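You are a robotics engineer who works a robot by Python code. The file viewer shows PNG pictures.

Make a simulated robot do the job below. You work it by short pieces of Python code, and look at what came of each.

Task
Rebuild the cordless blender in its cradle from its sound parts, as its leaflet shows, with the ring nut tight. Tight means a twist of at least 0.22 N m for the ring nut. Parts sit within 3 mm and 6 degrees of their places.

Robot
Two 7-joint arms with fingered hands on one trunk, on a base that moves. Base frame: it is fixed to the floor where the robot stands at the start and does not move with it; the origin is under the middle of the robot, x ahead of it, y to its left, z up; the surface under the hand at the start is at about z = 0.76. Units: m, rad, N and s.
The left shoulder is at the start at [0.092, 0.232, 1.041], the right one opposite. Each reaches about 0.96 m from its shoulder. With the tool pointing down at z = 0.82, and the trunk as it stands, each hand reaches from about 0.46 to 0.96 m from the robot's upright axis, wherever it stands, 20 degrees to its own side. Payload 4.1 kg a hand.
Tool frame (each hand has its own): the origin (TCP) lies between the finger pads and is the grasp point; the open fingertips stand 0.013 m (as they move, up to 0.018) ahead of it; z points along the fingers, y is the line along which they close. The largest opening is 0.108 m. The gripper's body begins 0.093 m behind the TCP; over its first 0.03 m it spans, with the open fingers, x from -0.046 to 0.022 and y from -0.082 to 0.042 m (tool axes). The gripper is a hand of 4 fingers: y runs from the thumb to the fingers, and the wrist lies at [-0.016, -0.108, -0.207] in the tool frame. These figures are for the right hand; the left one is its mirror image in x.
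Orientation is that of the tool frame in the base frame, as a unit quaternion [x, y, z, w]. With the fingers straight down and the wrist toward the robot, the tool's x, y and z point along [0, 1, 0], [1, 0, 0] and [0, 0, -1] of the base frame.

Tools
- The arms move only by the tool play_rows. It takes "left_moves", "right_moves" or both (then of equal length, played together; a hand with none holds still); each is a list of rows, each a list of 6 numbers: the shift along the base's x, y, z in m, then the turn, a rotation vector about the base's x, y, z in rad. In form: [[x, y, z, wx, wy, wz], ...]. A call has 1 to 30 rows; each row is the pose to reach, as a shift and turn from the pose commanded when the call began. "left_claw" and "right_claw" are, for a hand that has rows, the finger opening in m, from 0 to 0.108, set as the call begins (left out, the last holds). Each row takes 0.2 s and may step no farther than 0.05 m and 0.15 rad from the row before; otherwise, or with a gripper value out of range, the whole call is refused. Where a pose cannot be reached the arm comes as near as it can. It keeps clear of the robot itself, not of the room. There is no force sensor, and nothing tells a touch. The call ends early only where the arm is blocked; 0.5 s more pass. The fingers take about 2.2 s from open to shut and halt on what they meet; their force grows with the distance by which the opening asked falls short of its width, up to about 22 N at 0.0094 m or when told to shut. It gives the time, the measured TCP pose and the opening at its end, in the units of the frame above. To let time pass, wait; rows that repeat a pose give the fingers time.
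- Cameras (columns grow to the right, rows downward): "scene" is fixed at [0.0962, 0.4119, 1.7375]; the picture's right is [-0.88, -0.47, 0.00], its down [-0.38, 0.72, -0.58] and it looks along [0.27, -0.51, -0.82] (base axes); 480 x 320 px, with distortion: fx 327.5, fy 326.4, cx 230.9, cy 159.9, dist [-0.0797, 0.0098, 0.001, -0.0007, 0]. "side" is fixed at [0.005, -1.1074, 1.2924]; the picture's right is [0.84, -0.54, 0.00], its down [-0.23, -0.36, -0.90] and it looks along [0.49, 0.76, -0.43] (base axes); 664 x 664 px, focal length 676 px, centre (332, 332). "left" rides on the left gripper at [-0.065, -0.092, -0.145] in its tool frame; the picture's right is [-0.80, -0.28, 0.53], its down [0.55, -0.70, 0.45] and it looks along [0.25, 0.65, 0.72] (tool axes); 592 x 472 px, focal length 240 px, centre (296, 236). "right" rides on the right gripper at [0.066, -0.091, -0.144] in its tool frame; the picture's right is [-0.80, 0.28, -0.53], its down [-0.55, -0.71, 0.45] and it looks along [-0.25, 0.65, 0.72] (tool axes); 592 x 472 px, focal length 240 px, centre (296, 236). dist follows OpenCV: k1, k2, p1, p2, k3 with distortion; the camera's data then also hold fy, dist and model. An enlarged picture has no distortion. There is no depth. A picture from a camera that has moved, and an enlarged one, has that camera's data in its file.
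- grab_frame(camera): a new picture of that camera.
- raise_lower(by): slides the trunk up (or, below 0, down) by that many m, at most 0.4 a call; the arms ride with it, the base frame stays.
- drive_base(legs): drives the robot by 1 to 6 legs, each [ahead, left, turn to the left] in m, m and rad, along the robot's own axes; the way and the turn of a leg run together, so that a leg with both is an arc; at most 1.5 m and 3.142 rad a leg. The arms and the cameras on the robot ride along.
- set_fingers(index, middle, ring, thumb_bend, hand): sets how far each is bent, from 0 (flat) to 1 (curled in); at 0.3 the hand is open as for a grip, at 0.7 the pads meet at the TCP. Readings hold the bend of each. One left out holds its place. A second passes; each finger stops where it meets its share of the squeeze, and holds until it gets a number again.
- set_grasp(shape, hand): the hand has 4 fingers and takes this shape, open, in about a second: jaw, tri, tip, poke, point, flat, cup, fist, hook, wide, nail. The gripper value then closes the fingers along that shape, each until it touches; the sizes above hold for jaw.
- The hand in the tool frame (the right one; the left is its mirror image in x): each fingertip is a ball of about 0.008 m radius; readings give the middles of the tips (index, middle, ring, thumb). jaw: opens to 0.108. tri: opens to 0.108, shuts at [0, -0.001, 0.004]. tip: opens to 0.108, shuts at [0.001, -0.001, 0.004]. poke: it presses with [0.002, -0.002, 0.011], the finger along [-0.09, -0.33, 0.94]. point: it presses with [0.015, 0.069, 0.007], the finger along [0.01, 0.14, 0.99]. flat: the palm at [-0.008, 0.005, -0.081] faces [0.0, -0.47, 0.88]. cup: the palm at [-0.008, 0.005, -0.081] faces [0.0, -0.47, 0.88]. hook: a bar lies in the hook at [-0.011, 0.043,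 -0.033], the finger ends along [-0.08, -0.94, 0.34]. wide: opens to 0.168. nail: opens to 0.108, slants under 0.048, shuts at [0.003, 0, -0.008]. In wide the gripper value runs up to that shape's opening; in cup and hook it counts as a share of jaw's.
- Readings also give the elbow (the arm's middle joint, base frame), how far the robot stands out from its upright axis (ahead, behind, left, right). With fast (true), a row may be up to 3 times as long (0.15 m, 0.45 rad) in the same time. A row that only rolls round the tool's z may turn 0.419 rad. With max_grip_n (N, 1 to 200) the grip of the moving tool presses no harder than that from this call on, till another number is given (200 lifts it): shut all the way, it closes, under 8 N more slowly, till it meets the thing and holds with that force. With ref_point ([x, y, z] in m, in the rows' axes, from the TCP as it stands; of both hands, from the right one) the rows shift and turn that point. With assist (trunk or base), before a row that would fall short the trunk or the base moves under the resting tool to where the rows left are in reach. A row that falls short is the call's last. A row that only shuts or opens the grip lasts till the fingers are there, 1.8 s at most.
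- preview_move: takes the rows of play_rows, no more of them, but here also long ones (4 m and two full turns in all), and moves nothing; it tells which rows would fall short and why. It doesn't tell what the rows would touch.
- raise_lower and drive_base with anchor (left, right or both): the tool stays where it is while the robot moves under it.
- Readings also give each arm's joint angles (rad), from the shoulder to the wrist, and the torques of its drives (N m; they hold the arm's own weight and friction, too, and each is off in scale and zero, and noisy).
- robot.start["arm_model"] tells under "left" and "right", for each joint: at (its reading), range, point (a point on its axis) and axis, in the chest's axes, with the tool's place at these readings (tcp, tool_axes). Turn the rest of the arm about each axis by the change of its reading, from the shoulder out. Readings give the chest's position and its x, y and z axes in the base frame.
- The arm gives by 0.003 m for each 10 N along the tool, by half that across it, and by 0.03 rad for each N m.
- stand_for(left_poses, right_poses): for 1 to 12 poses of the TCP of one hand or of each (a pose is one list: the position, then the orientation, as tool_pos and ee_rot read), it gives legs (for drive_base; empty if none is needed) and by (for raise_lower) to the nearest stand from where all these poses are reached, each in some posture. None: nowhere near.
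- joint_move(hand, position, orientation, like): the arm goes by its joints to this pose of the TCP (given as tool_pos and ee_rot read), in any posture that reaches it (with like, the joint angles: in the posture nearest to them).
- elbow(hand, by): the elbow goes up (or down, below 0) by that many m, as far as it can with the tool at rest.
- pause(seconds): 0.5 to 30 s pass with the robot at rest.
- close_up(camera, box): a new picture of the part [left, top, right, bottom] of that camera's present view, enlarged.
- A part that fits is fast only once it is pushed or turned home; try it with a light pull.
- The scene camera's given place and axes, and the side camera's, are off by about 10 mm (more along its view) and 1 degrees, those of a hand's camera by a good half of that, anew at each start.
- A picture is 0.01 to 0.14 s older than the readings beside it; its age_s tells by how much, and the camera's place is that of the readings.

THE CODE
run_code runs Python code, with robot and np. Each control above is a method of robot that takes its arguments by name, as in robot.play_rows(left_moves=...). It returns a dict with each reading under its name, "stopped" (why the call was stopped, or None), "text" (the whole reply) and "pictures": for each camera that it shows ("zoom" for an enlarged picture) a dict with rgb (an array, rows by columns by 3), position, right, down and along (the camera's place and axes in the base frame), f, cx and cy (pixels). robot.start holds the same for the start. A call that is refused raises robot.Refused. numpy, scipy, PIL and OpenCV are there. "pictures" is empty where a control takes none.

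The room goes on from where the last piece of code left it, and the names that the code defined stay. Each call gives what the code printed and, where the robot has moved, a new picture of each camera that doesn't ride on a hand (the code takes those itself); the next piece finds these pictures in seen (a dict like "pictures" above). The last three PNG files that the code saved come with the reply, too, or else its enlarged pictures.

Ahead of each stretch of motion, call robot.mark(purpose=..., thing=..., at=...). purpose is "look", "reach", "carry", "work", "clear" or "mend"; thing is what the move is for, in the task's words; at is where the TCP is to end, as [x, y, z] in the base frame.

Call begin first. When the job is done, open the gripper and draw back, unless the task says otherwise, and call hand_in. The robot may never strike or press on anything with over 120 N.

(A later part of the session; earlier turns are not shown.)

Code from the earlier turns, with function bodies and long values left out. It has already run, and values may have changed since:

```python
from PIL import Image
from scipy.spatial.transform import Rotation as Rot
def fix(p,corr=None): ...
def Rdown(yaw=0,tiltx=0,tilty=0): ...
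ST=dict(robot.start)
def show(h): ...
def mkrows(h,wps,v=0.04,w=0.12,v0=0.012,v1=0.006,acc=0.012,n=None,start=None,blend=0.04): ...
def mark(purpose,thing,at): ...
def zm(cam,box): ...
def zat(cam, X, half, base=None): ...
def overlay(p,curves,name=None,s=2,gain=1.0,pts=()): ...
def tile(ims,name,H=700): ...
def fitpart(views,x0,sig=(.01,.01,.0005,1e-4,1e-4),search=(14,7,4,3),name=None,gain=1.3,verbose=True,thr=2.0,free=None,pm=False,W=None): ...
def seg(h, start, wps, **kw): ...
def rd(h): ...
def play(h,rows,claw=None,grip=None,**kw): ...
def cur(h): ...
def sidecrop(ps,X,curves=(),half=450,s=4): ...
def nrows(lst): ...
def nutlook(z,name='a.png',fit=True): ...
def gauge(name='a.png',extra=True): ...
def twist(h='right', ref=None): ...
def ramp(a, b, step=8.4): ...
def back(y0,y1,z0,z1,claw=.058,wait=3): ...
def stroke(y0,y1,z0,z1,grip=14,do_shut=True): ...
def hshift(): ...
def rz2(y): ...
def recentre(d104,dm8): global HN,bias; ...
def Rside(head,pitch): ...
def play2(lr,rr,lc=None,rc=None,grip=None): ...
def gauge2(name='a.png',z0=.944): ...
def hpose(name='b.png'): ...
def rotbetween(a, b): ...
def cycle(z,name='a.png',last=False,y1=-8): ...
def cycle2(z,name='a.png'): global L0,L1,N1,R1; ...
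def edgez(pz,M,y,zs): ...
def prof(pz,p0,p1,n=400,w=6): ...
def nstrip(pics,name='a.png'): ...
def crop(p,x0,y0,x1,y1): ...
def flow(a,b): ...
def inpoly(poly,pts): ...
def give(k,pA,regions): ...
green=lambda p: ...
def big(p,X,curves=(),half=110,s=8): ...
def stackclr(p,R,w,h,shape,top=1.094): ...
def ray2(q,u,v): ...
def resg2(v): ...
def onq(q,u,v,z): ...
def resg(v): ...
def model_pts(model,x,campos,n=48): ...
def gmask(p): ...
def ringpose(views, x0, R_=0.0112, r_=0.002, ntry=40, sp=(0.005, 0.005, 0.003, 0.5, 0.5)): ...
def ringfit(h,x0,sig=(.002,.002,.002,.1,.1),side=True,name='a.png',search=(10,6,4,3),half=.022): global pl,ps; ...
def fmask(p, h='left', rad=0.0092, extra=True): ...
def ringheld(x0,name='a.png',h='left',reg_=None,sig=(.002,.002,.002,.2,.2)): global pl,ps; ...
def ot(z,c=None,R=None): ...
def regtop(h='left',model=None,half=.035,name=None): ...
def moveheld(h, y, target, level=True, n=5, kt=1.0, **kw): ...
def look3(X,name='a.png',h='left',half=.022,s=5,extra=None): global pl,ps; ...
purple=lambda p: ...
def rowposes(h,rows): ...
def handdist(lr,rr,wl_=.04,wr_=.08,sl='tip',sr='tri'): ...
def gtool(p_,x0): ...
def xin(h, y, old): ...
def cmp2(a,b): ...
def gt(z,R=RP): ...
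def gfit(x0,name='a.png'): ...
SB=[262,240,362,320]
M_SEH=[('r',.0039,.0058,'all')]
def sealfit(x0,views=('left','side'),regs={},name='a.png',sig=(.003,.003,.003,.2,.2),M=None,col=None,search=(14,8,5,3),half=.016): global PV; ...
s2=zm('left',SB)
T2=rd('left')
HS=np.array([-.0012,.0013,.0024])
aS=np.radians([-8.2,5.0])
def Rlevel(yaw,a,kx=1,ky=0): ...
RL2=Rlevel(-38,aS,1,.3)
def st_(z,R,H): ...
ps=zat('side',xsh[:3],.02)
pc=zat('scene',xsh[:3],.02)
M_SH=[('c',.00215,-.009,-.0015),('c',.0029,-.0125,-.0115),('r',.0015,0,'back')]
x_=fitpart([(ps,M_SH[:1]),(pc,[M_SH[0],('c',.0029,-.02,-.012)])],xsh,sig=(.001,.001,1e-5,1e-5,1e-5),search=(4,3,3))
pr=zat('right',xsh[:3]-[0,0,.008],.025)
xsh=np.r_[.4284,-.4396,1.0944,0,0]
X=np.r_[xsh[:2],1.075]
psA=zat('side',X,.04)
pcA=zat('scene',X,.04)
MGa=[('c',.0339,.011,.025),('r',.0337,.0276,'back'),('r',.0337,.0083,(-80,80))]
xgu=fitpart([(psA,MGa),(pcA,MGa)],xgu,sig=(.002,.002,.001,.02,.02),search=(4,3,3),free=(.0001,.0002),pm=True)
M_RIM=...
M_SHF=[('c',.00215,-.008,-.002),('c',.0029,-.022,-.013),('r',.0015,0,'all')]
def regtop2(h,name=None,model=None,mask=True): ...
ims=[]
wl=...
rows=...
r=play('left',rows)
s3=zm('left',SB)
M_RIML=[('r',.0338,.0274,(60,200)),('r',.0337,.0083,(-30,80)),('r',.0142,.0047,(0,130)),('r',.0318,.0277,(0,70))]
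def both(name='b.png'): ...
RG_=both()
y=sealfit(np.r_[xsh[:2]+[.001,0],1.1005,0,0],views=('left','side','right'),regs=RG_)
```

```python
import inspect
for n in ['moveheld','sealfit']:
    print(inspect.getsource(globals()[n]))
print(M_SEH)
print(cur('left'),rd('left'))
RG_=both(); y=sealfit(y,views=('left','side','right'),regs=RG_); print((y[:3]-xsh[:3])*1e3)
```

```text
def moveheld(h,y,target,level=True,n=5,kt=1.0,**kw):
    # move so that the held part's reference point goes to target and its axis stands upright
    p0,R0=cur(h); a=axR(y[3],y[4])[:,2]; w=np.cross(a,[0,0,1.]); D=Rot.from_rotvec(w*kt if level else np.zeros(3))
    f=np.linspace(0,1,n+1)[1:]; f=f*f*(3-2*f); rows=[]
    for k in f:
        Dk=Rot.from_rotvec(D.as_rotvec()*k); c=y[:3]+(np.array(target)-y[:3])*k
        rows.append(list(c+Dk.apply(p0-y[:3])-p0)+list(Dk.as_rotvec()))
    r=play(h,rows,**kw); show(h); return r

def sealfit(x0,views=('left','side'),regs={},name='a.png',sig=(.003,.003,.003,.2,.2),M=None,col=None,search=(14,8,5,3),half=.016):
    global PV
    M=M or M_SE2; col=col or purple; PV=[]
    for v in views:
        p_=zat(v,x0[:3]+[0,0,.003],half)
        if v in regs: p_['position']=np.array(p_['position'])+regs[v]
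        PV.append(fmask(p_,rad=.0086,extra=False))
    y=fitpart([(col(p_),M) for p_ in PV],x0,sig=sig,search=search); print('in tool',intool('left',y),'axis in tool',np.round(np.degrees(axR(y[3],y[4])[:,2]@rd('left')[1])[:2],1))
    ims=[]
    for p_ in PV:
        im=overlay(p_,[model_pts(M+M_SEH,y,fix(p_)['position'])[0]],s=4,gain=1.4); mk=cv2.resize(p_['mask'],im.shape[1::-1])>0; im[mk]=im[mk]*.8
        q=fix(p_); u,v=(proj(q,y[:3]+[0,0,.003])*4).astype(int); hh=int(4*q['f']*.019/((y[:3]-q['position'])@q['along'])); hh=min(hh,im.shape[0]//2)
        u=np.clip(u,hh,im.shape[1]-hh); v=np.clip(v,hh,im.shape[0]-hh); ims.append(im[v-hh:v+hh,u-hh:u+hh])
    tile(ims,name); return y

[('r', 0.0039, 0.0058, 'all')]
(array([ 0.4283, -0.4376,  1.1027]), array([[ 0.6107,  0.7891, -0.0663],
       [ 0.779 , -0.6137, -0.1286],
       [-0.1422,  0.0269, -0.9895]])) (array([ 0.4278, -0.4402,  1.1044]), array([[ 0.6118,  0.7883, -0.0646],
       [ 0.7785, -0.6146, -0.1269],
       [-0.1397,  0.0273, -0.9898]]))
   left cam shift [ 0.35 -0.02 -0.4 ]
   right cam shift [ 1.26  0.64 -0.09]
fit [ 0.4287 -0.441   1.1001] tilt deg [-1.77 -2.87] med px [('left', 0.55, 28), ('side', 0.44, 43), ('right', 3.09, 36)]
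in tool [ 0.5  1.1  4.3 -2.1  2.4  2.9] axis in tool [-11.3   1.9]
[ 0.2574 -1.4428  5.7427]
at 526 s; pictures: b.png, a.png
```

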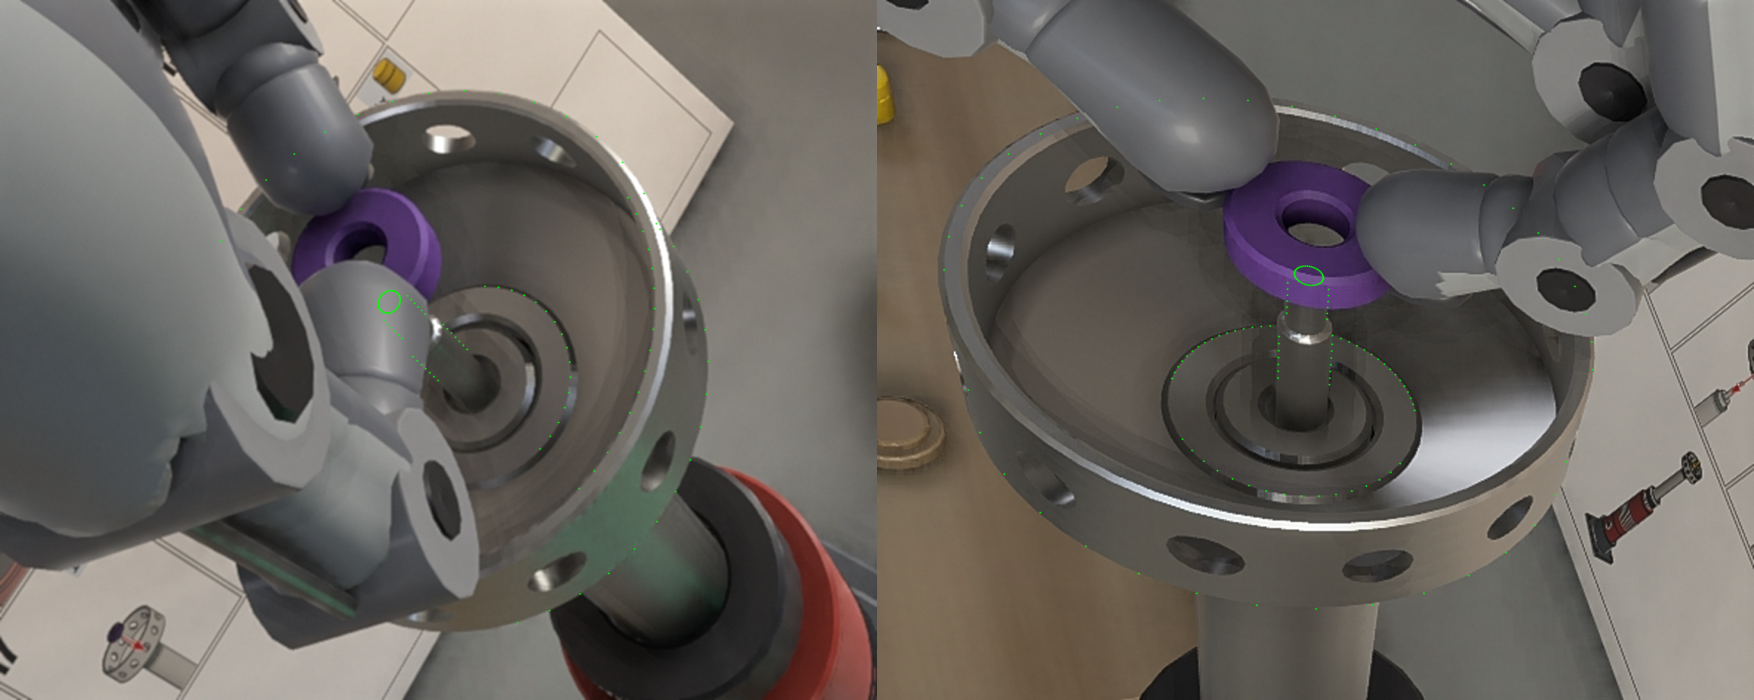

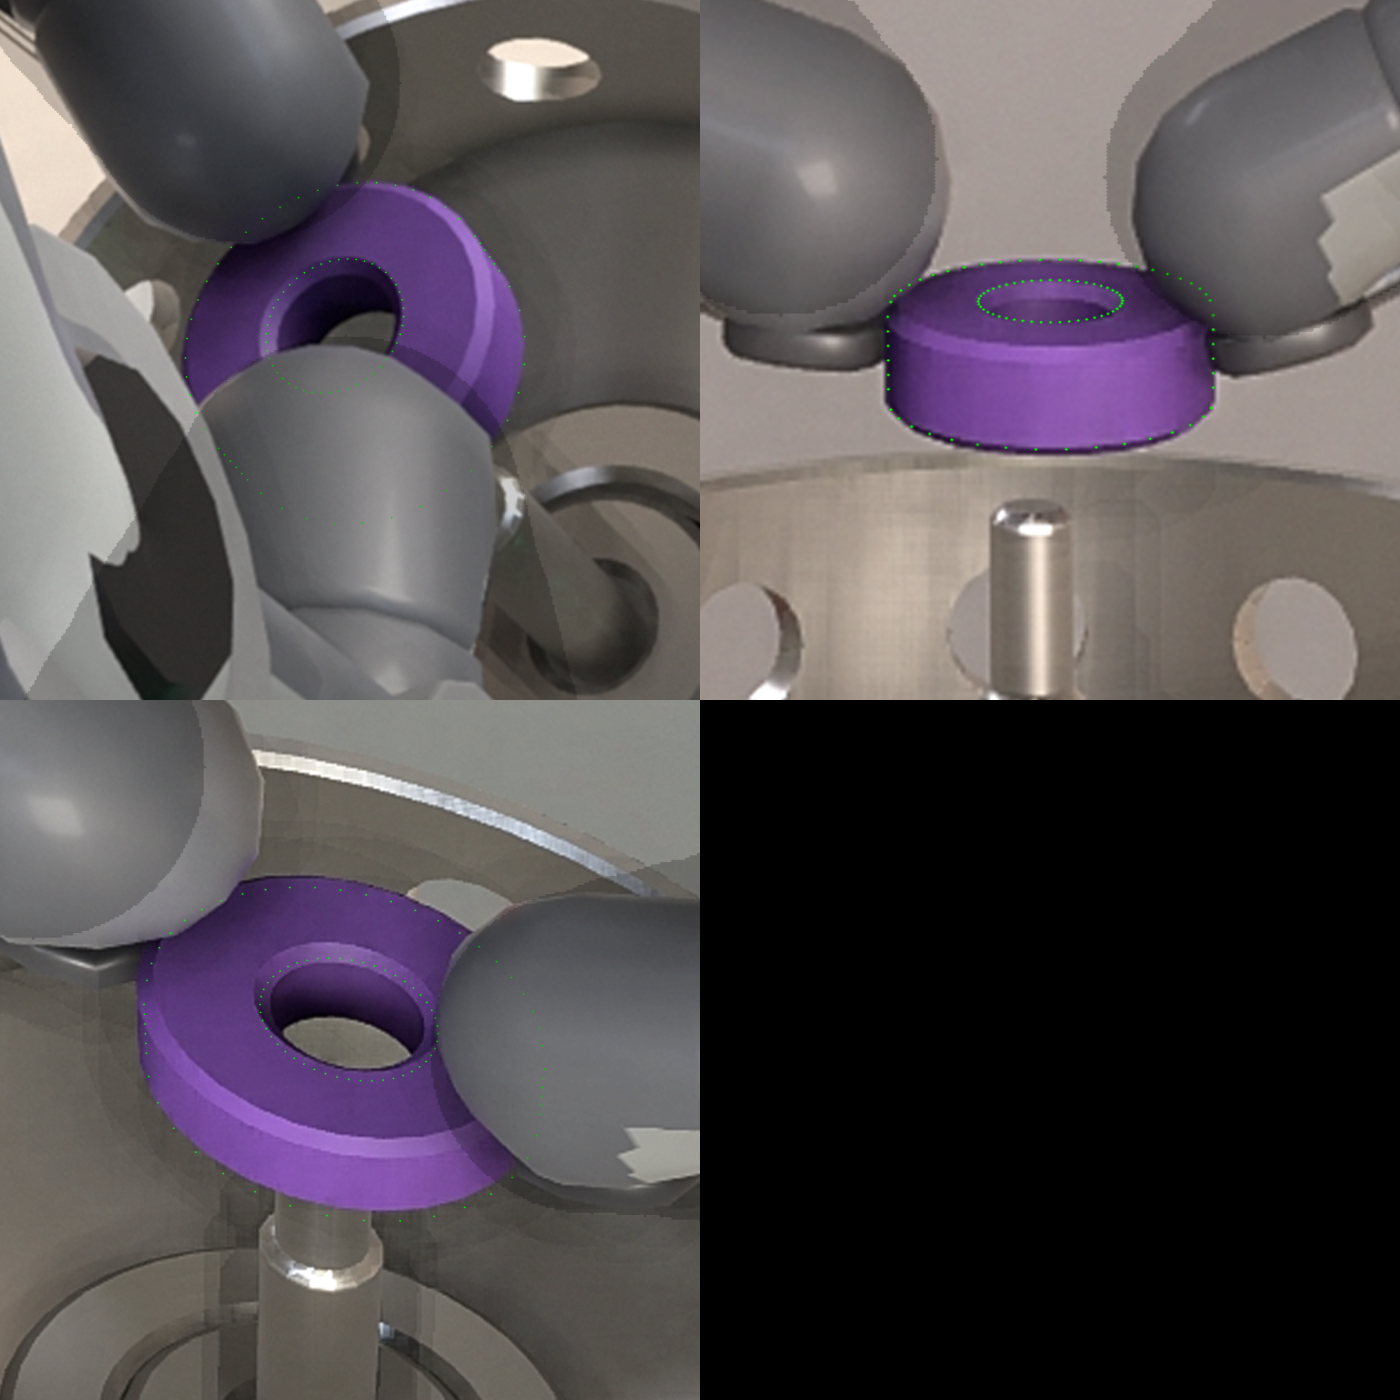

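```python
old=rd('left')
mark('carry','seal',[0.4281,-0.4363,1.099])
moveheld('left',y,[xsh[0]+.0000,xsh[1]-.0001,xsh[2]+.002],kt=.4,n=4)
RG_=both(); y=sealfit(xin('left',y,old),views=('left','side','right'),regs=RG_); print((y[:3]-xsh[:3])*1e3)
```

```text
read-cmd mm [ 0.8 -0.8  0.6] mrad [-0.8  0.1 -1.6]
left t 527.7 [ 0.428  -0.4362  1.0989] ypr [-37.83  -1.69  -9.52] w 0.0107 nail q [ 1.52  0.35 -0.87  1.7   1.13 -1.45  0.96] elb [0.2939, -0.0274, 1.1436]
   left cam shift [-0.59 -0.48 -0.29]
   right cam shift [ 1.3  0.6 -0.1]
fit [ 0.43   -0.4389  1.0958] tilt deg [-1.16 -2.93] med px [('left', 0.51, 28), ('side', 0.46, 42), ('right', 2.98, 37)]
in tool [-0.4  1.5  2.8 -0.4  3.1  3.3] axis in tool [-12.3   2.7]
[1.6055 0.7317 1.3937]
at 528 s; pictures: scene, side, b.png, a.png
```

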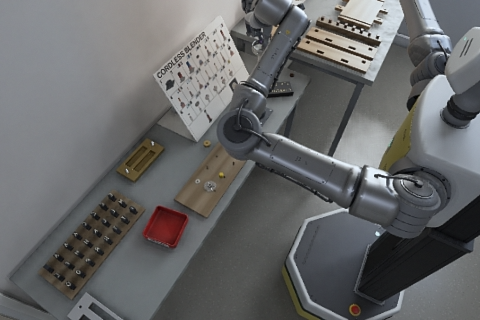

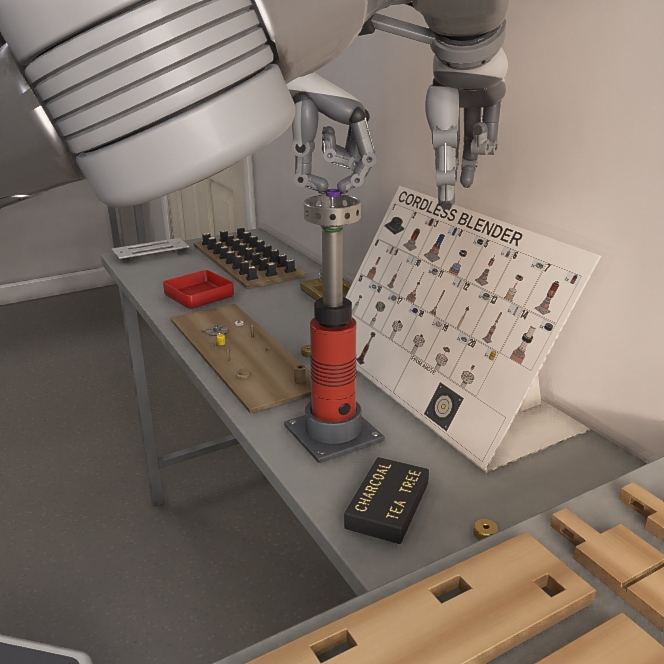

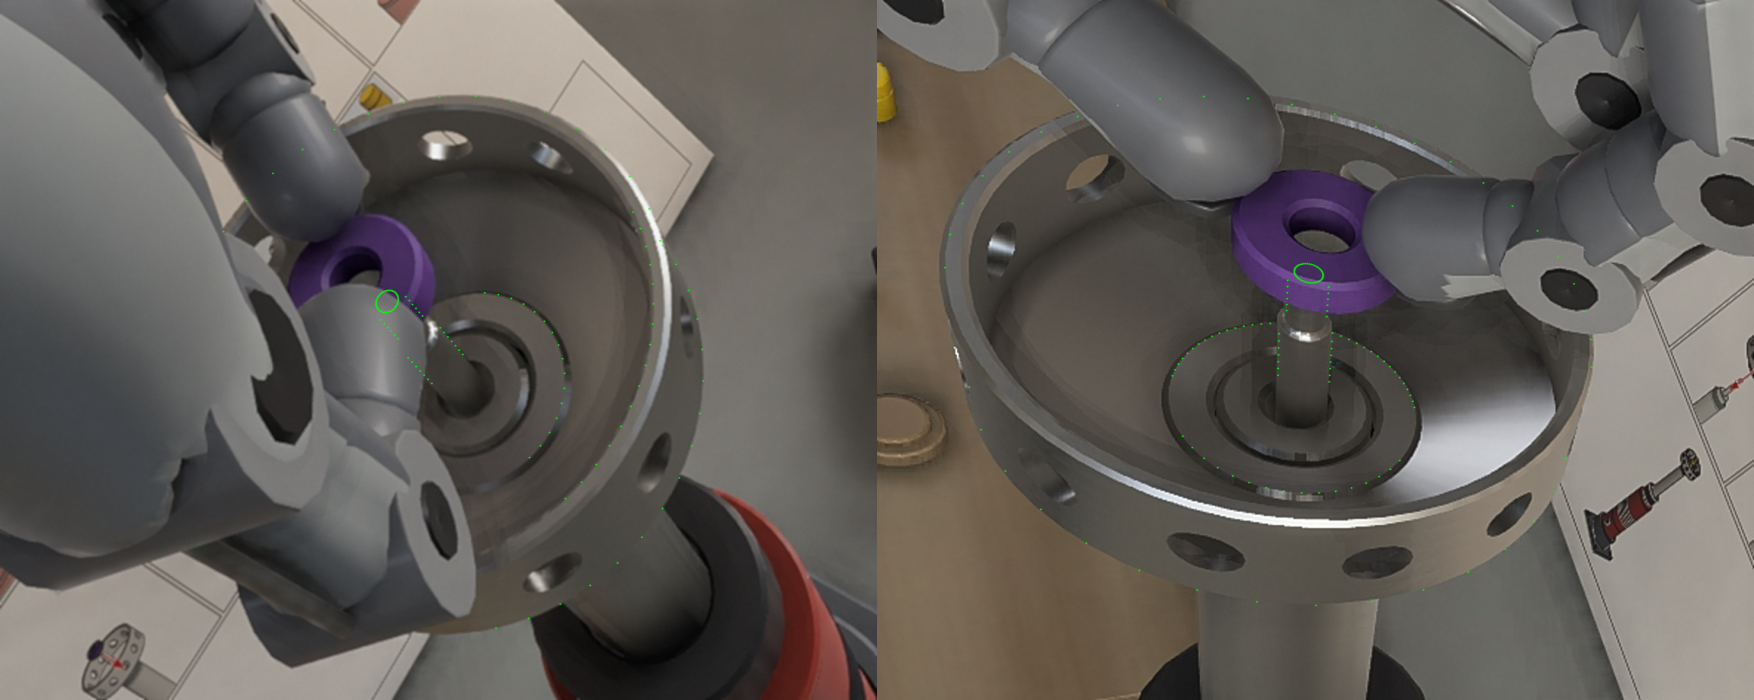

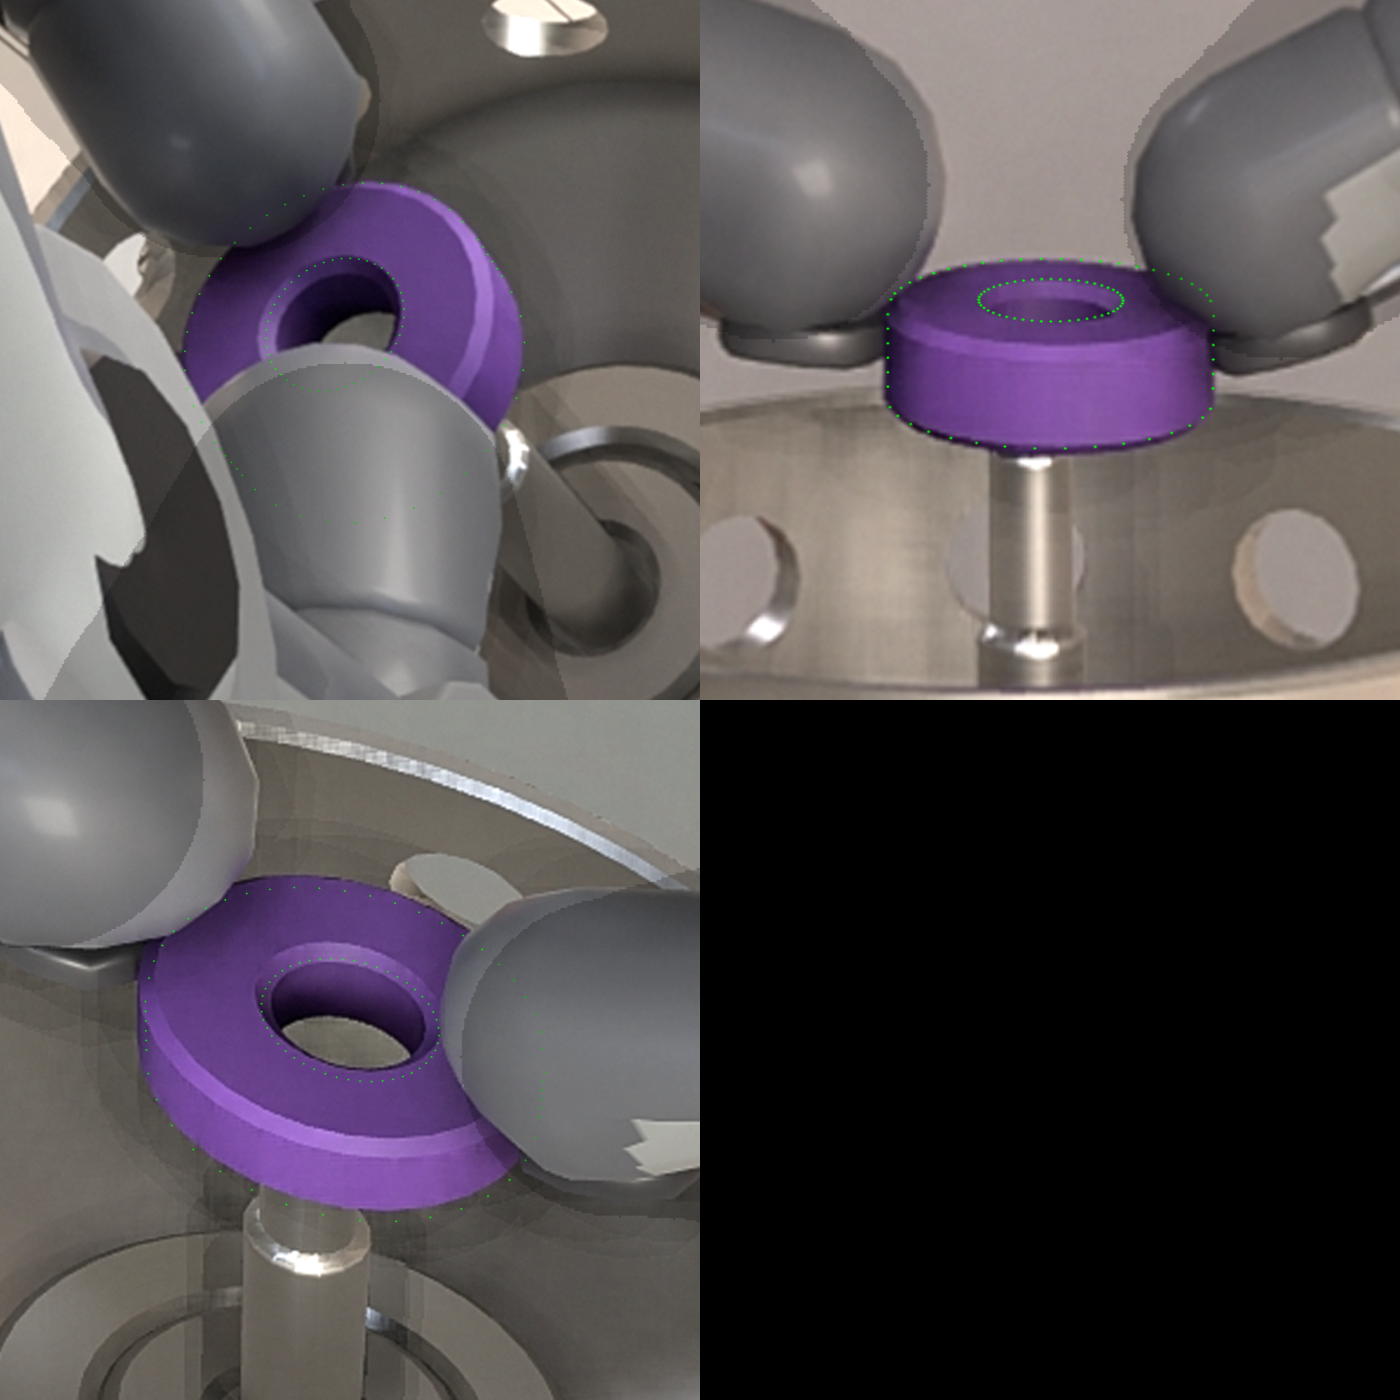

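```python
old=rd('left')
d=np.array([-.0016,-.0008,0])
rows=[list(d*.5)+[0,0,0],list(d)+[0,0,0]]+[list(d+[0,0,-z])+[0,0,0] for z in (.001,.0028,.0046,.0064,.008)]
play('left',rows); show('left')
RG_=both(); y=sealfit(xin('left',y,old),views=('left','side','right'),regs=RG_); print((y[:3]-xsh[:3])*1e3)
```

```text
read-cmd mm [ 0.7 -1.4  0.4] mrad [-0.8  0.1 -1.6]
left t 529.4 [ 0.4264 -0.437   1.0909] ypr [-37.83  -1.69  -9.52] w 0.0106 nail q [ 1.51  0.36 -0.88  1.72  1.11 -1.44  0.97] elb [0.2919, -0.0248, 1.1379]
   left cam shift [0.2  0.42 0.06]
   right cam shift [1.21 0.47 0.21]
fit [ 0.4278 -0.4393  1.0881] tilt deg [ 0.11 -4.44] med px [('left', 0.52, 27), ('side', 0.47, 35), ('right', 1.54, 32)]
in tool [-0.1  0.5  2.2 -0.5  2.4  3. ] axis in tool [-12.7   4.6]
[-0.6386  0.3322 -6.293 ]
at 529 s; pictures: scene, side, b.png, a.png
```

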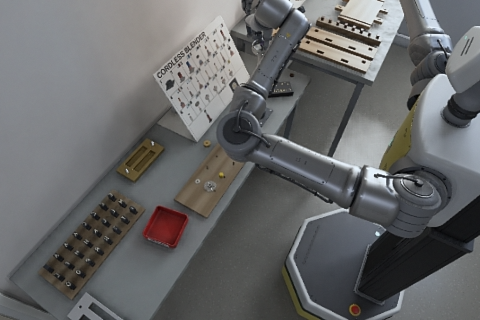

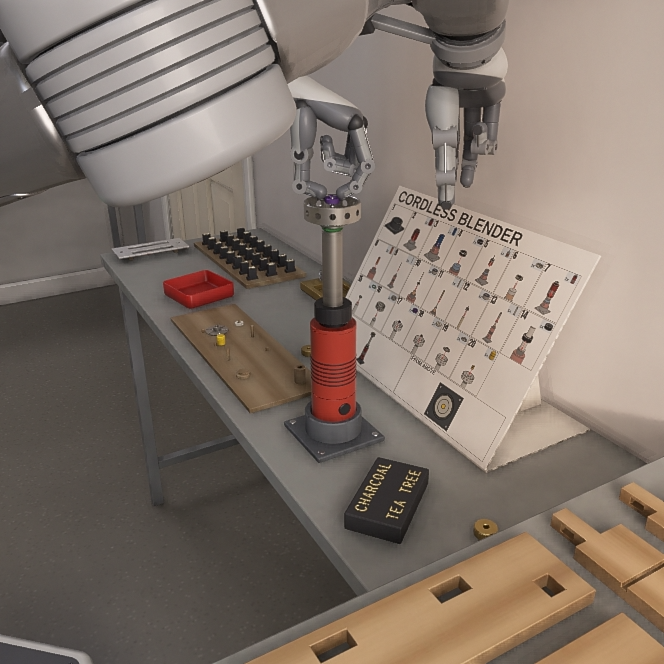

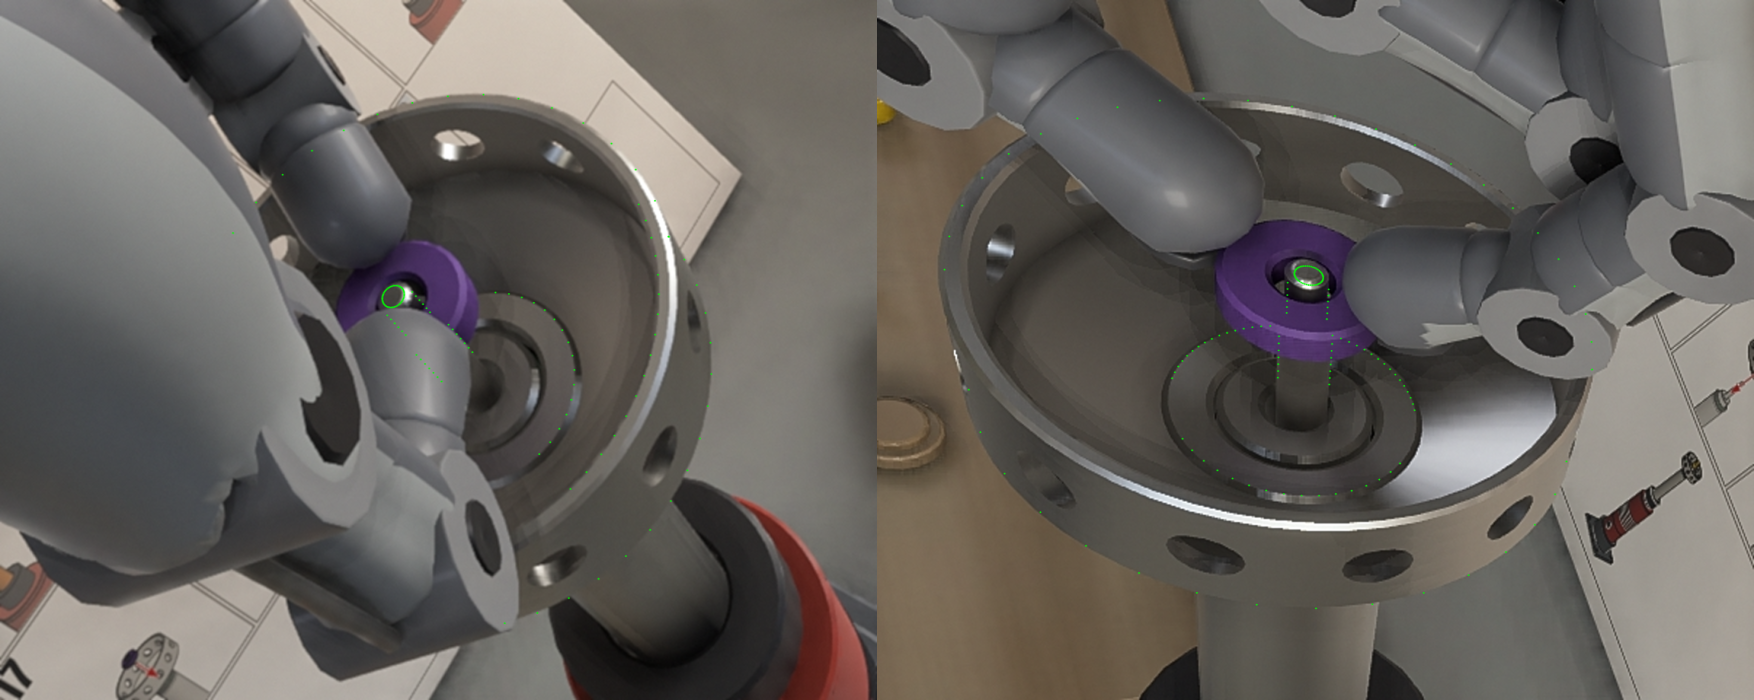

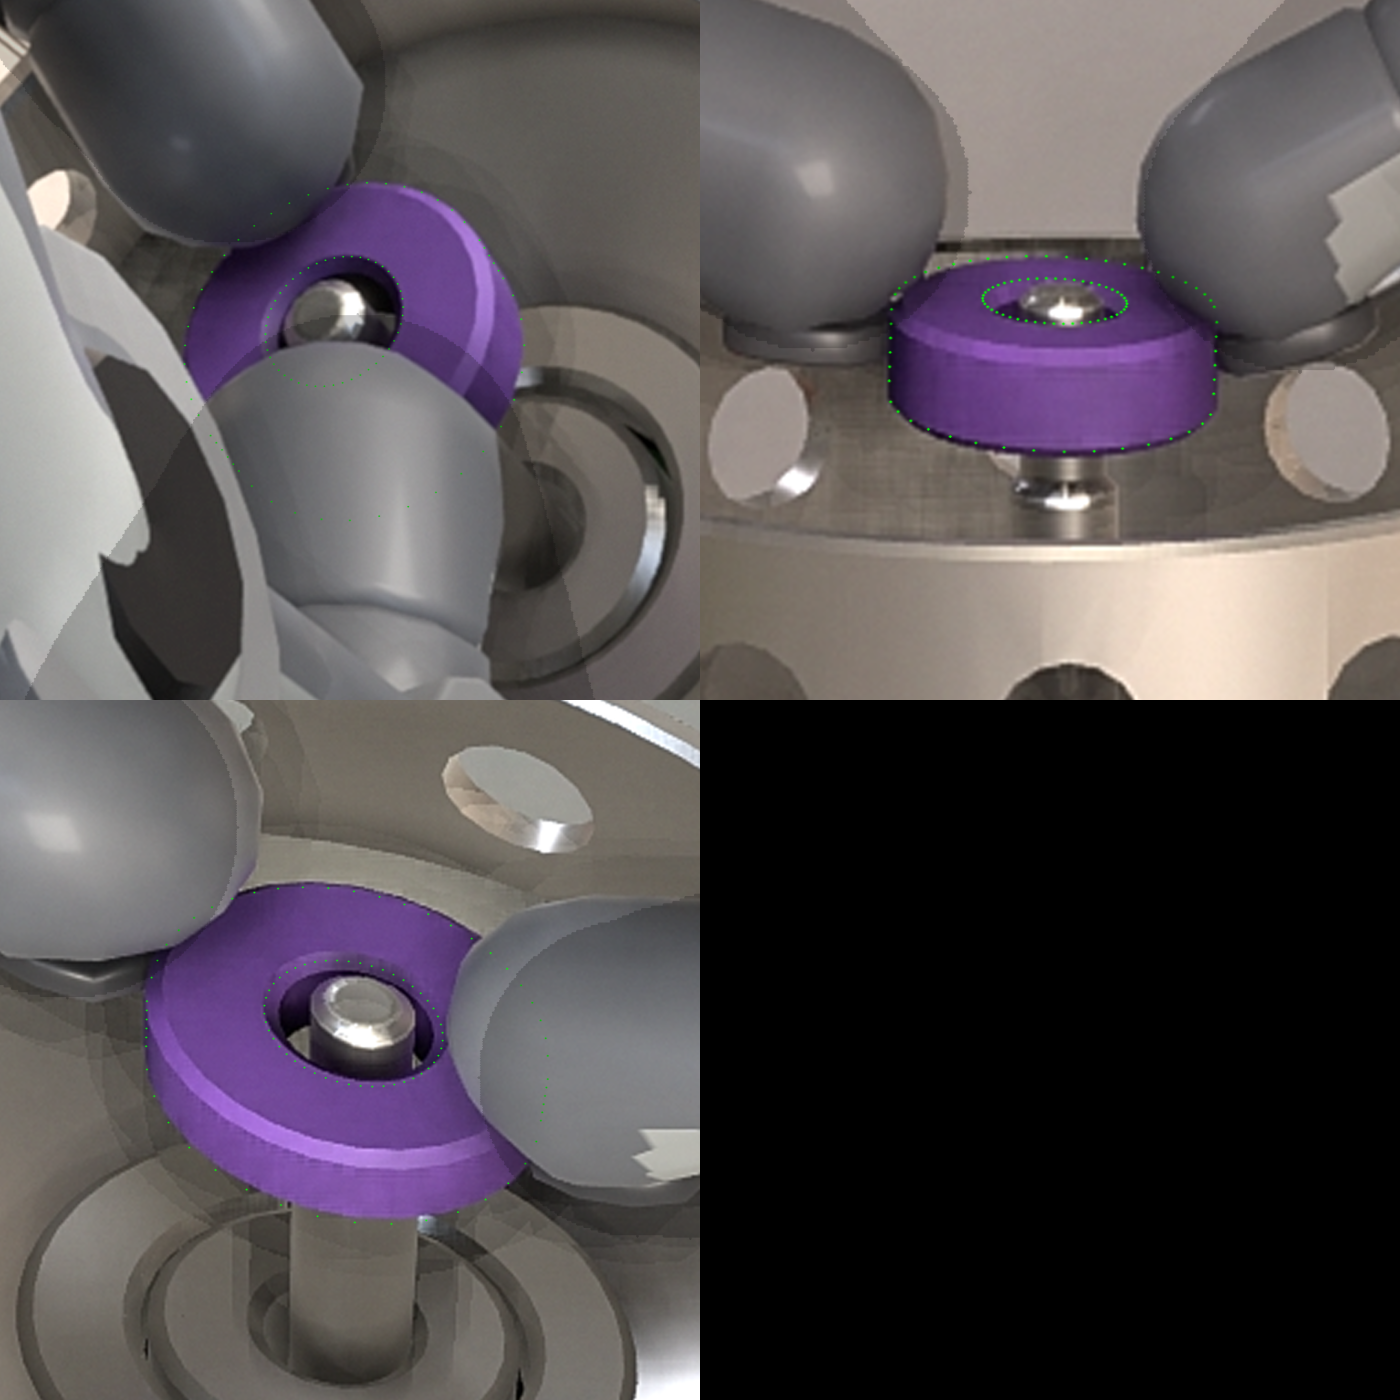

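```python
p_=zat('side',np.r_[xsh[:2],1.105],.06); p2=zat('right',np.r_[xsh[:2],1.105],.07)
tile([overlay(p_,[],s=2,gain=1.3),overlay(p2,[],s=2,gain=1.3)],'a.png'); print(ST['left_fingertips'])
```

```text
[[-0.002, 0.0144, -0.008], [0.0085, -0.0031, -0.0593], [0.0265, -0.006, -0.0666], [-0.0021, -0.012, -0.0094]]
at 529 s; pictures: a.png
```

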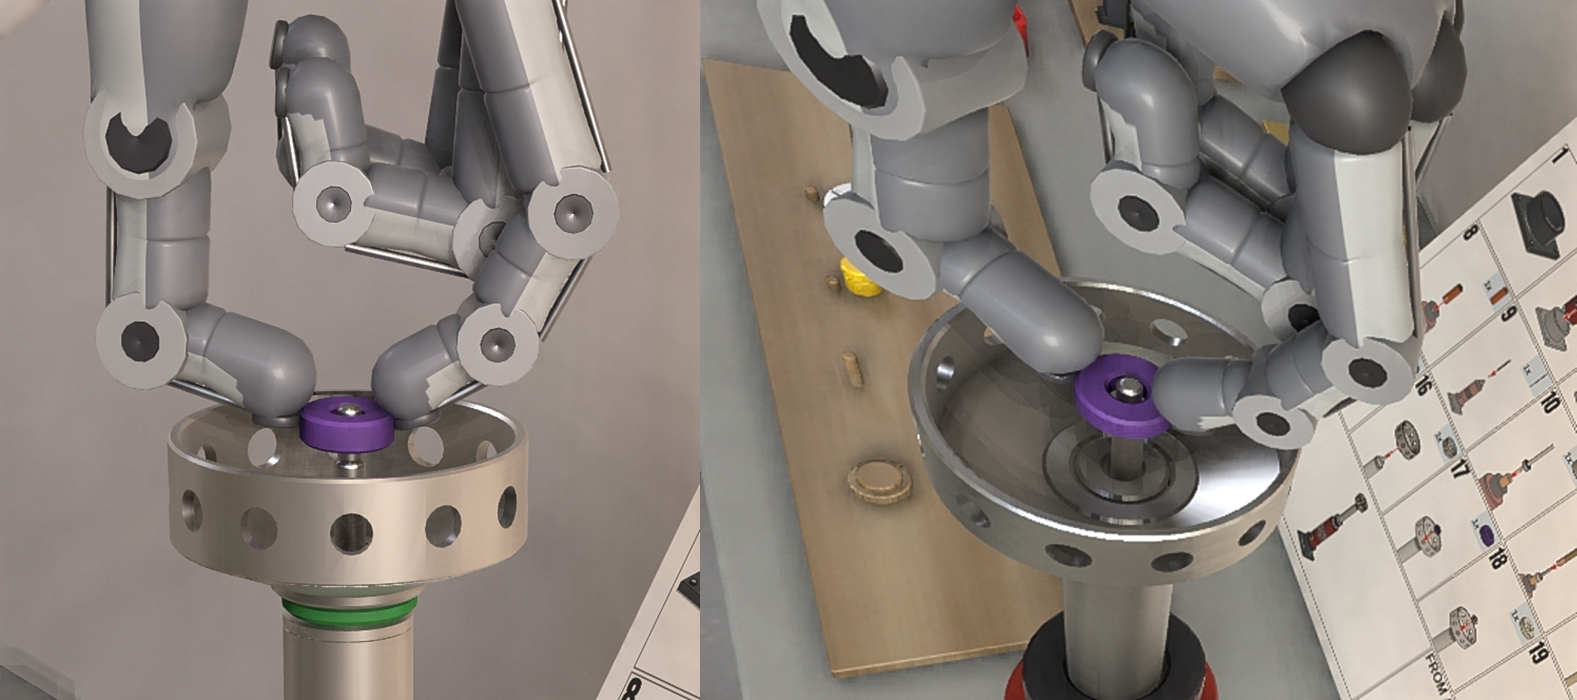

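```python
old=rd('left')
d=np.array([.0003,-.0002,0])
rows=[list(d+[0,0,-z])+[0,0,0] for z in (.0016,.0034,.0052,.0068)]
play('left',rows); show('left')
RG_=both(); y=sealfit(xin('left',y,old),views=('left','right'),regs=RG_); print((y[:3]-xsh[:3])*1e3)
p_=zat('side',np.r_[xsh[:2],1.095],.05); tile([overlay(p_,[],s=2,gain=1.3)],'c.png')
```

```text
read-cmd mm [-0.9 -0.   2.5] mrad [-0.8  0.1 -1.6]
left t 530.8 [ 0.4267 -0.4372  1.0841] ypr [-37.83  -1.69  -9.52] w 0.0109 nail q [ 1.5   0.35 -0.88  1.73  1.1  -1.44  0.97] elb [0.2916, -0.0256, 1.1353]
   left cam shift [-0.84  0.59 -0.29]
   right cam shift [1.23 0.27 0.42]
fit [ 0.428  -0.4397  1.0829] tilt deg [-0.91 -3.92] med px [('left', 0.68, 26), ('right', 0.65, 36)]
in tool [-0.3  2.7  2.8 -1.   2.5  1.4] axis in tool [-12.9   3.5]
[ -0.3798  -0.1121 -11.5022]
at 531 s; pictures: scene, side, b.png, a.png, c.png
```

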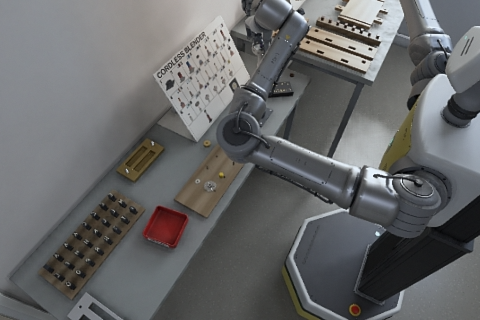

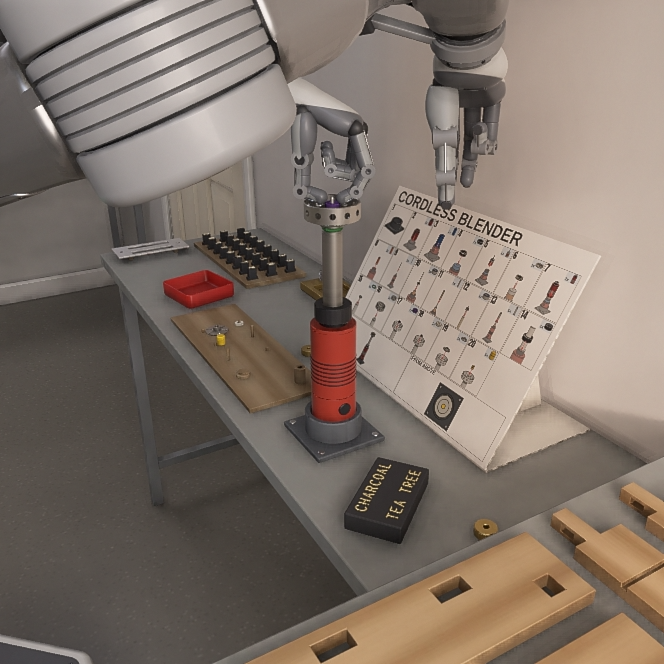

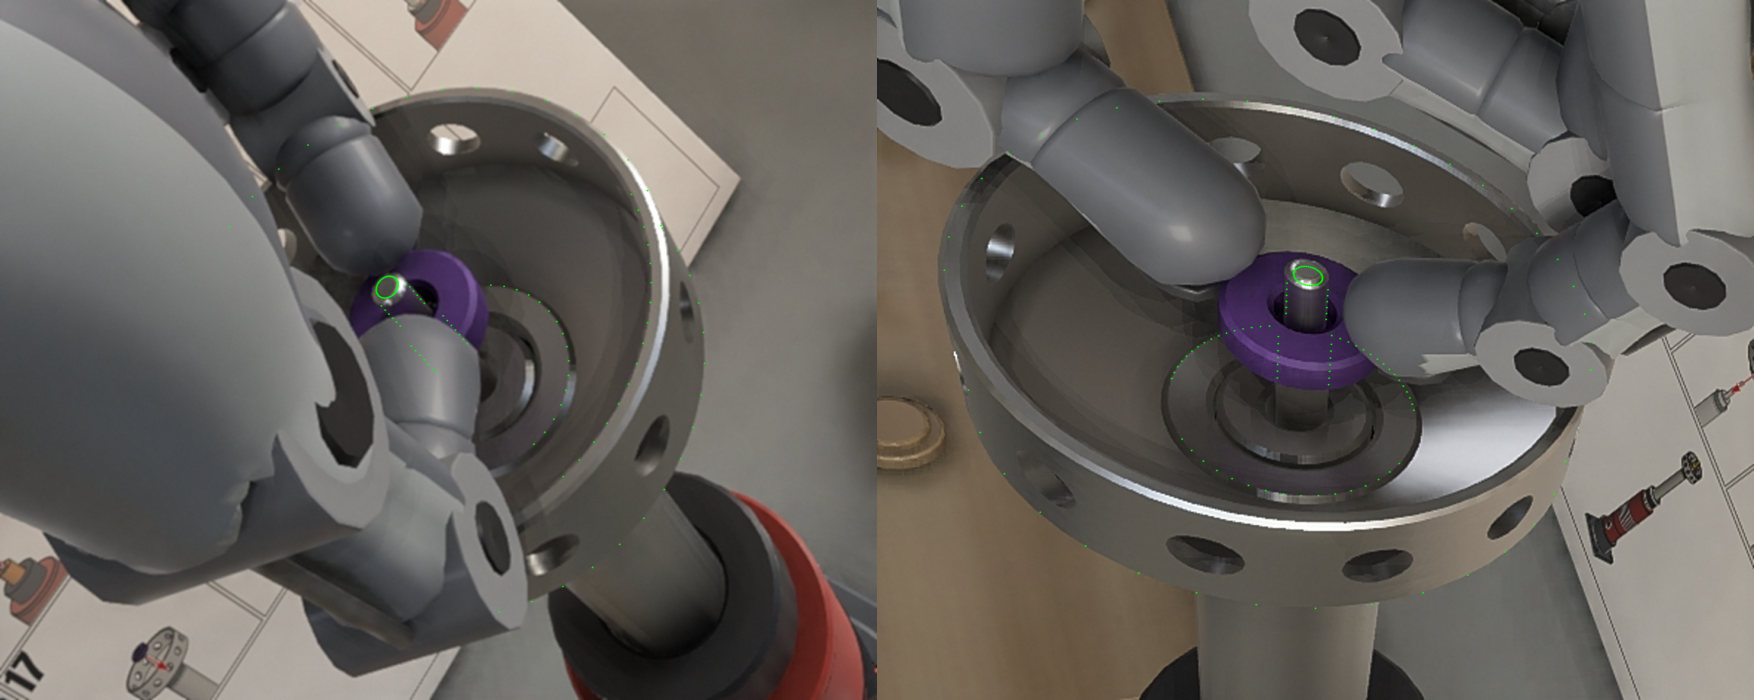

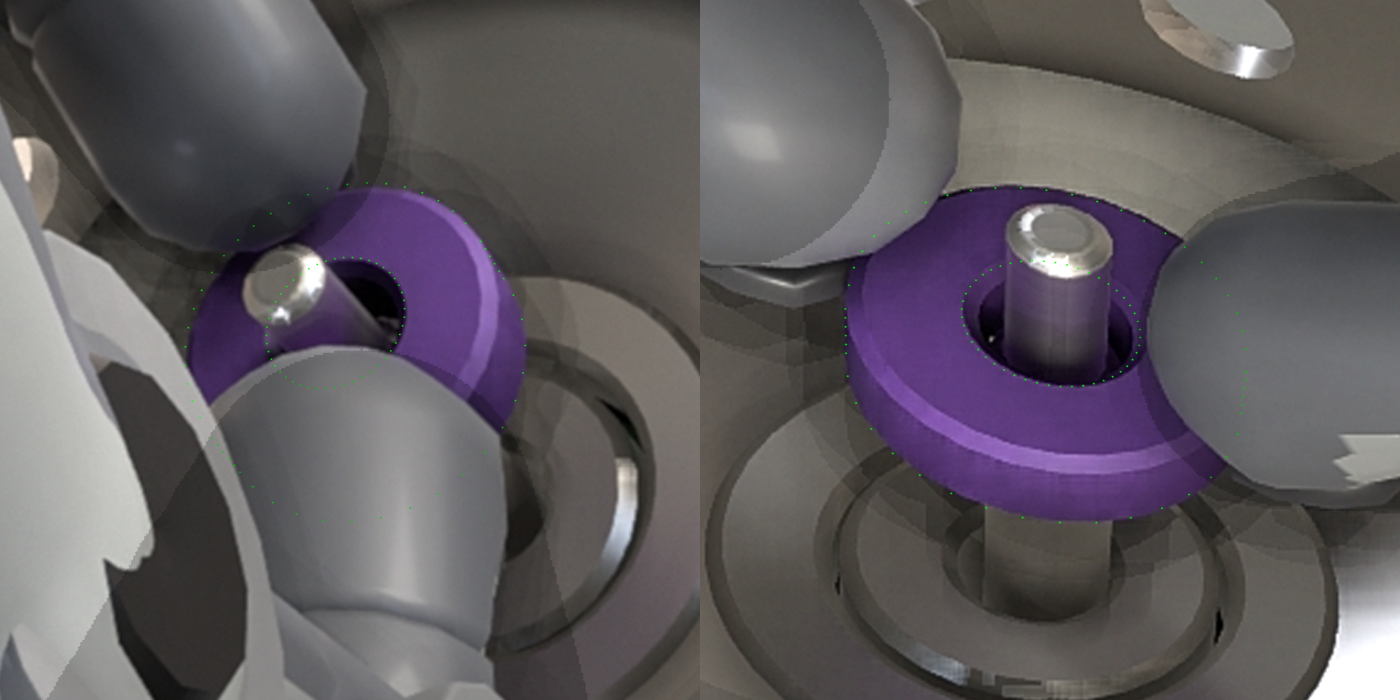

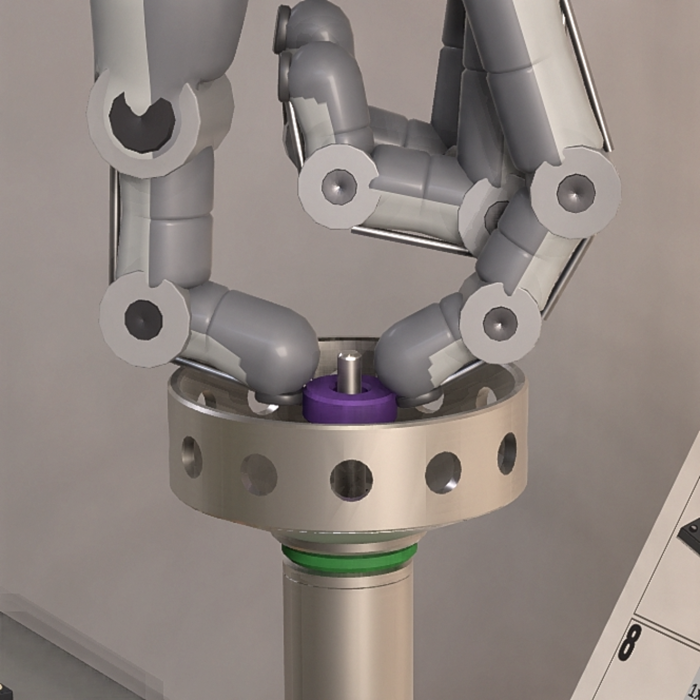

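```python
mark('clear','seal',list(cur('left')[0]+[0,0,.012]))
rows=[[0]*6]*3+[[0,0,z,0,0,0] for z in (.002,.006,.010,.012)]
play('left',rows,claw=.021); show('left')
RG_=both()
p_=zat('side',np.r_[xsh[:2],1.085],.05); tile([overlay(p_,[],s=2,gain=1.3)],'c.png')
```

```text
read-cmd mm [ 0.4 -1.5 -0.7] mrad [-0.8  0.1 -1.6]
left t 533.1 [ 0.4267 -0.4372  1.0961] ypr [-37.83  -1.69  -9.52] w 0.0217 nail q [ 1.52  0.35 -0.87  1.72  1.12 -1.44  0.97] elb [0.2939, -0.0277, 1.1387]
   left cam shift [-0.67 -1.35 -0.28]
   right cam shift [1.41 0.27 0.08]
at 533 s; pictures: scene, side, b.png, c.png
```

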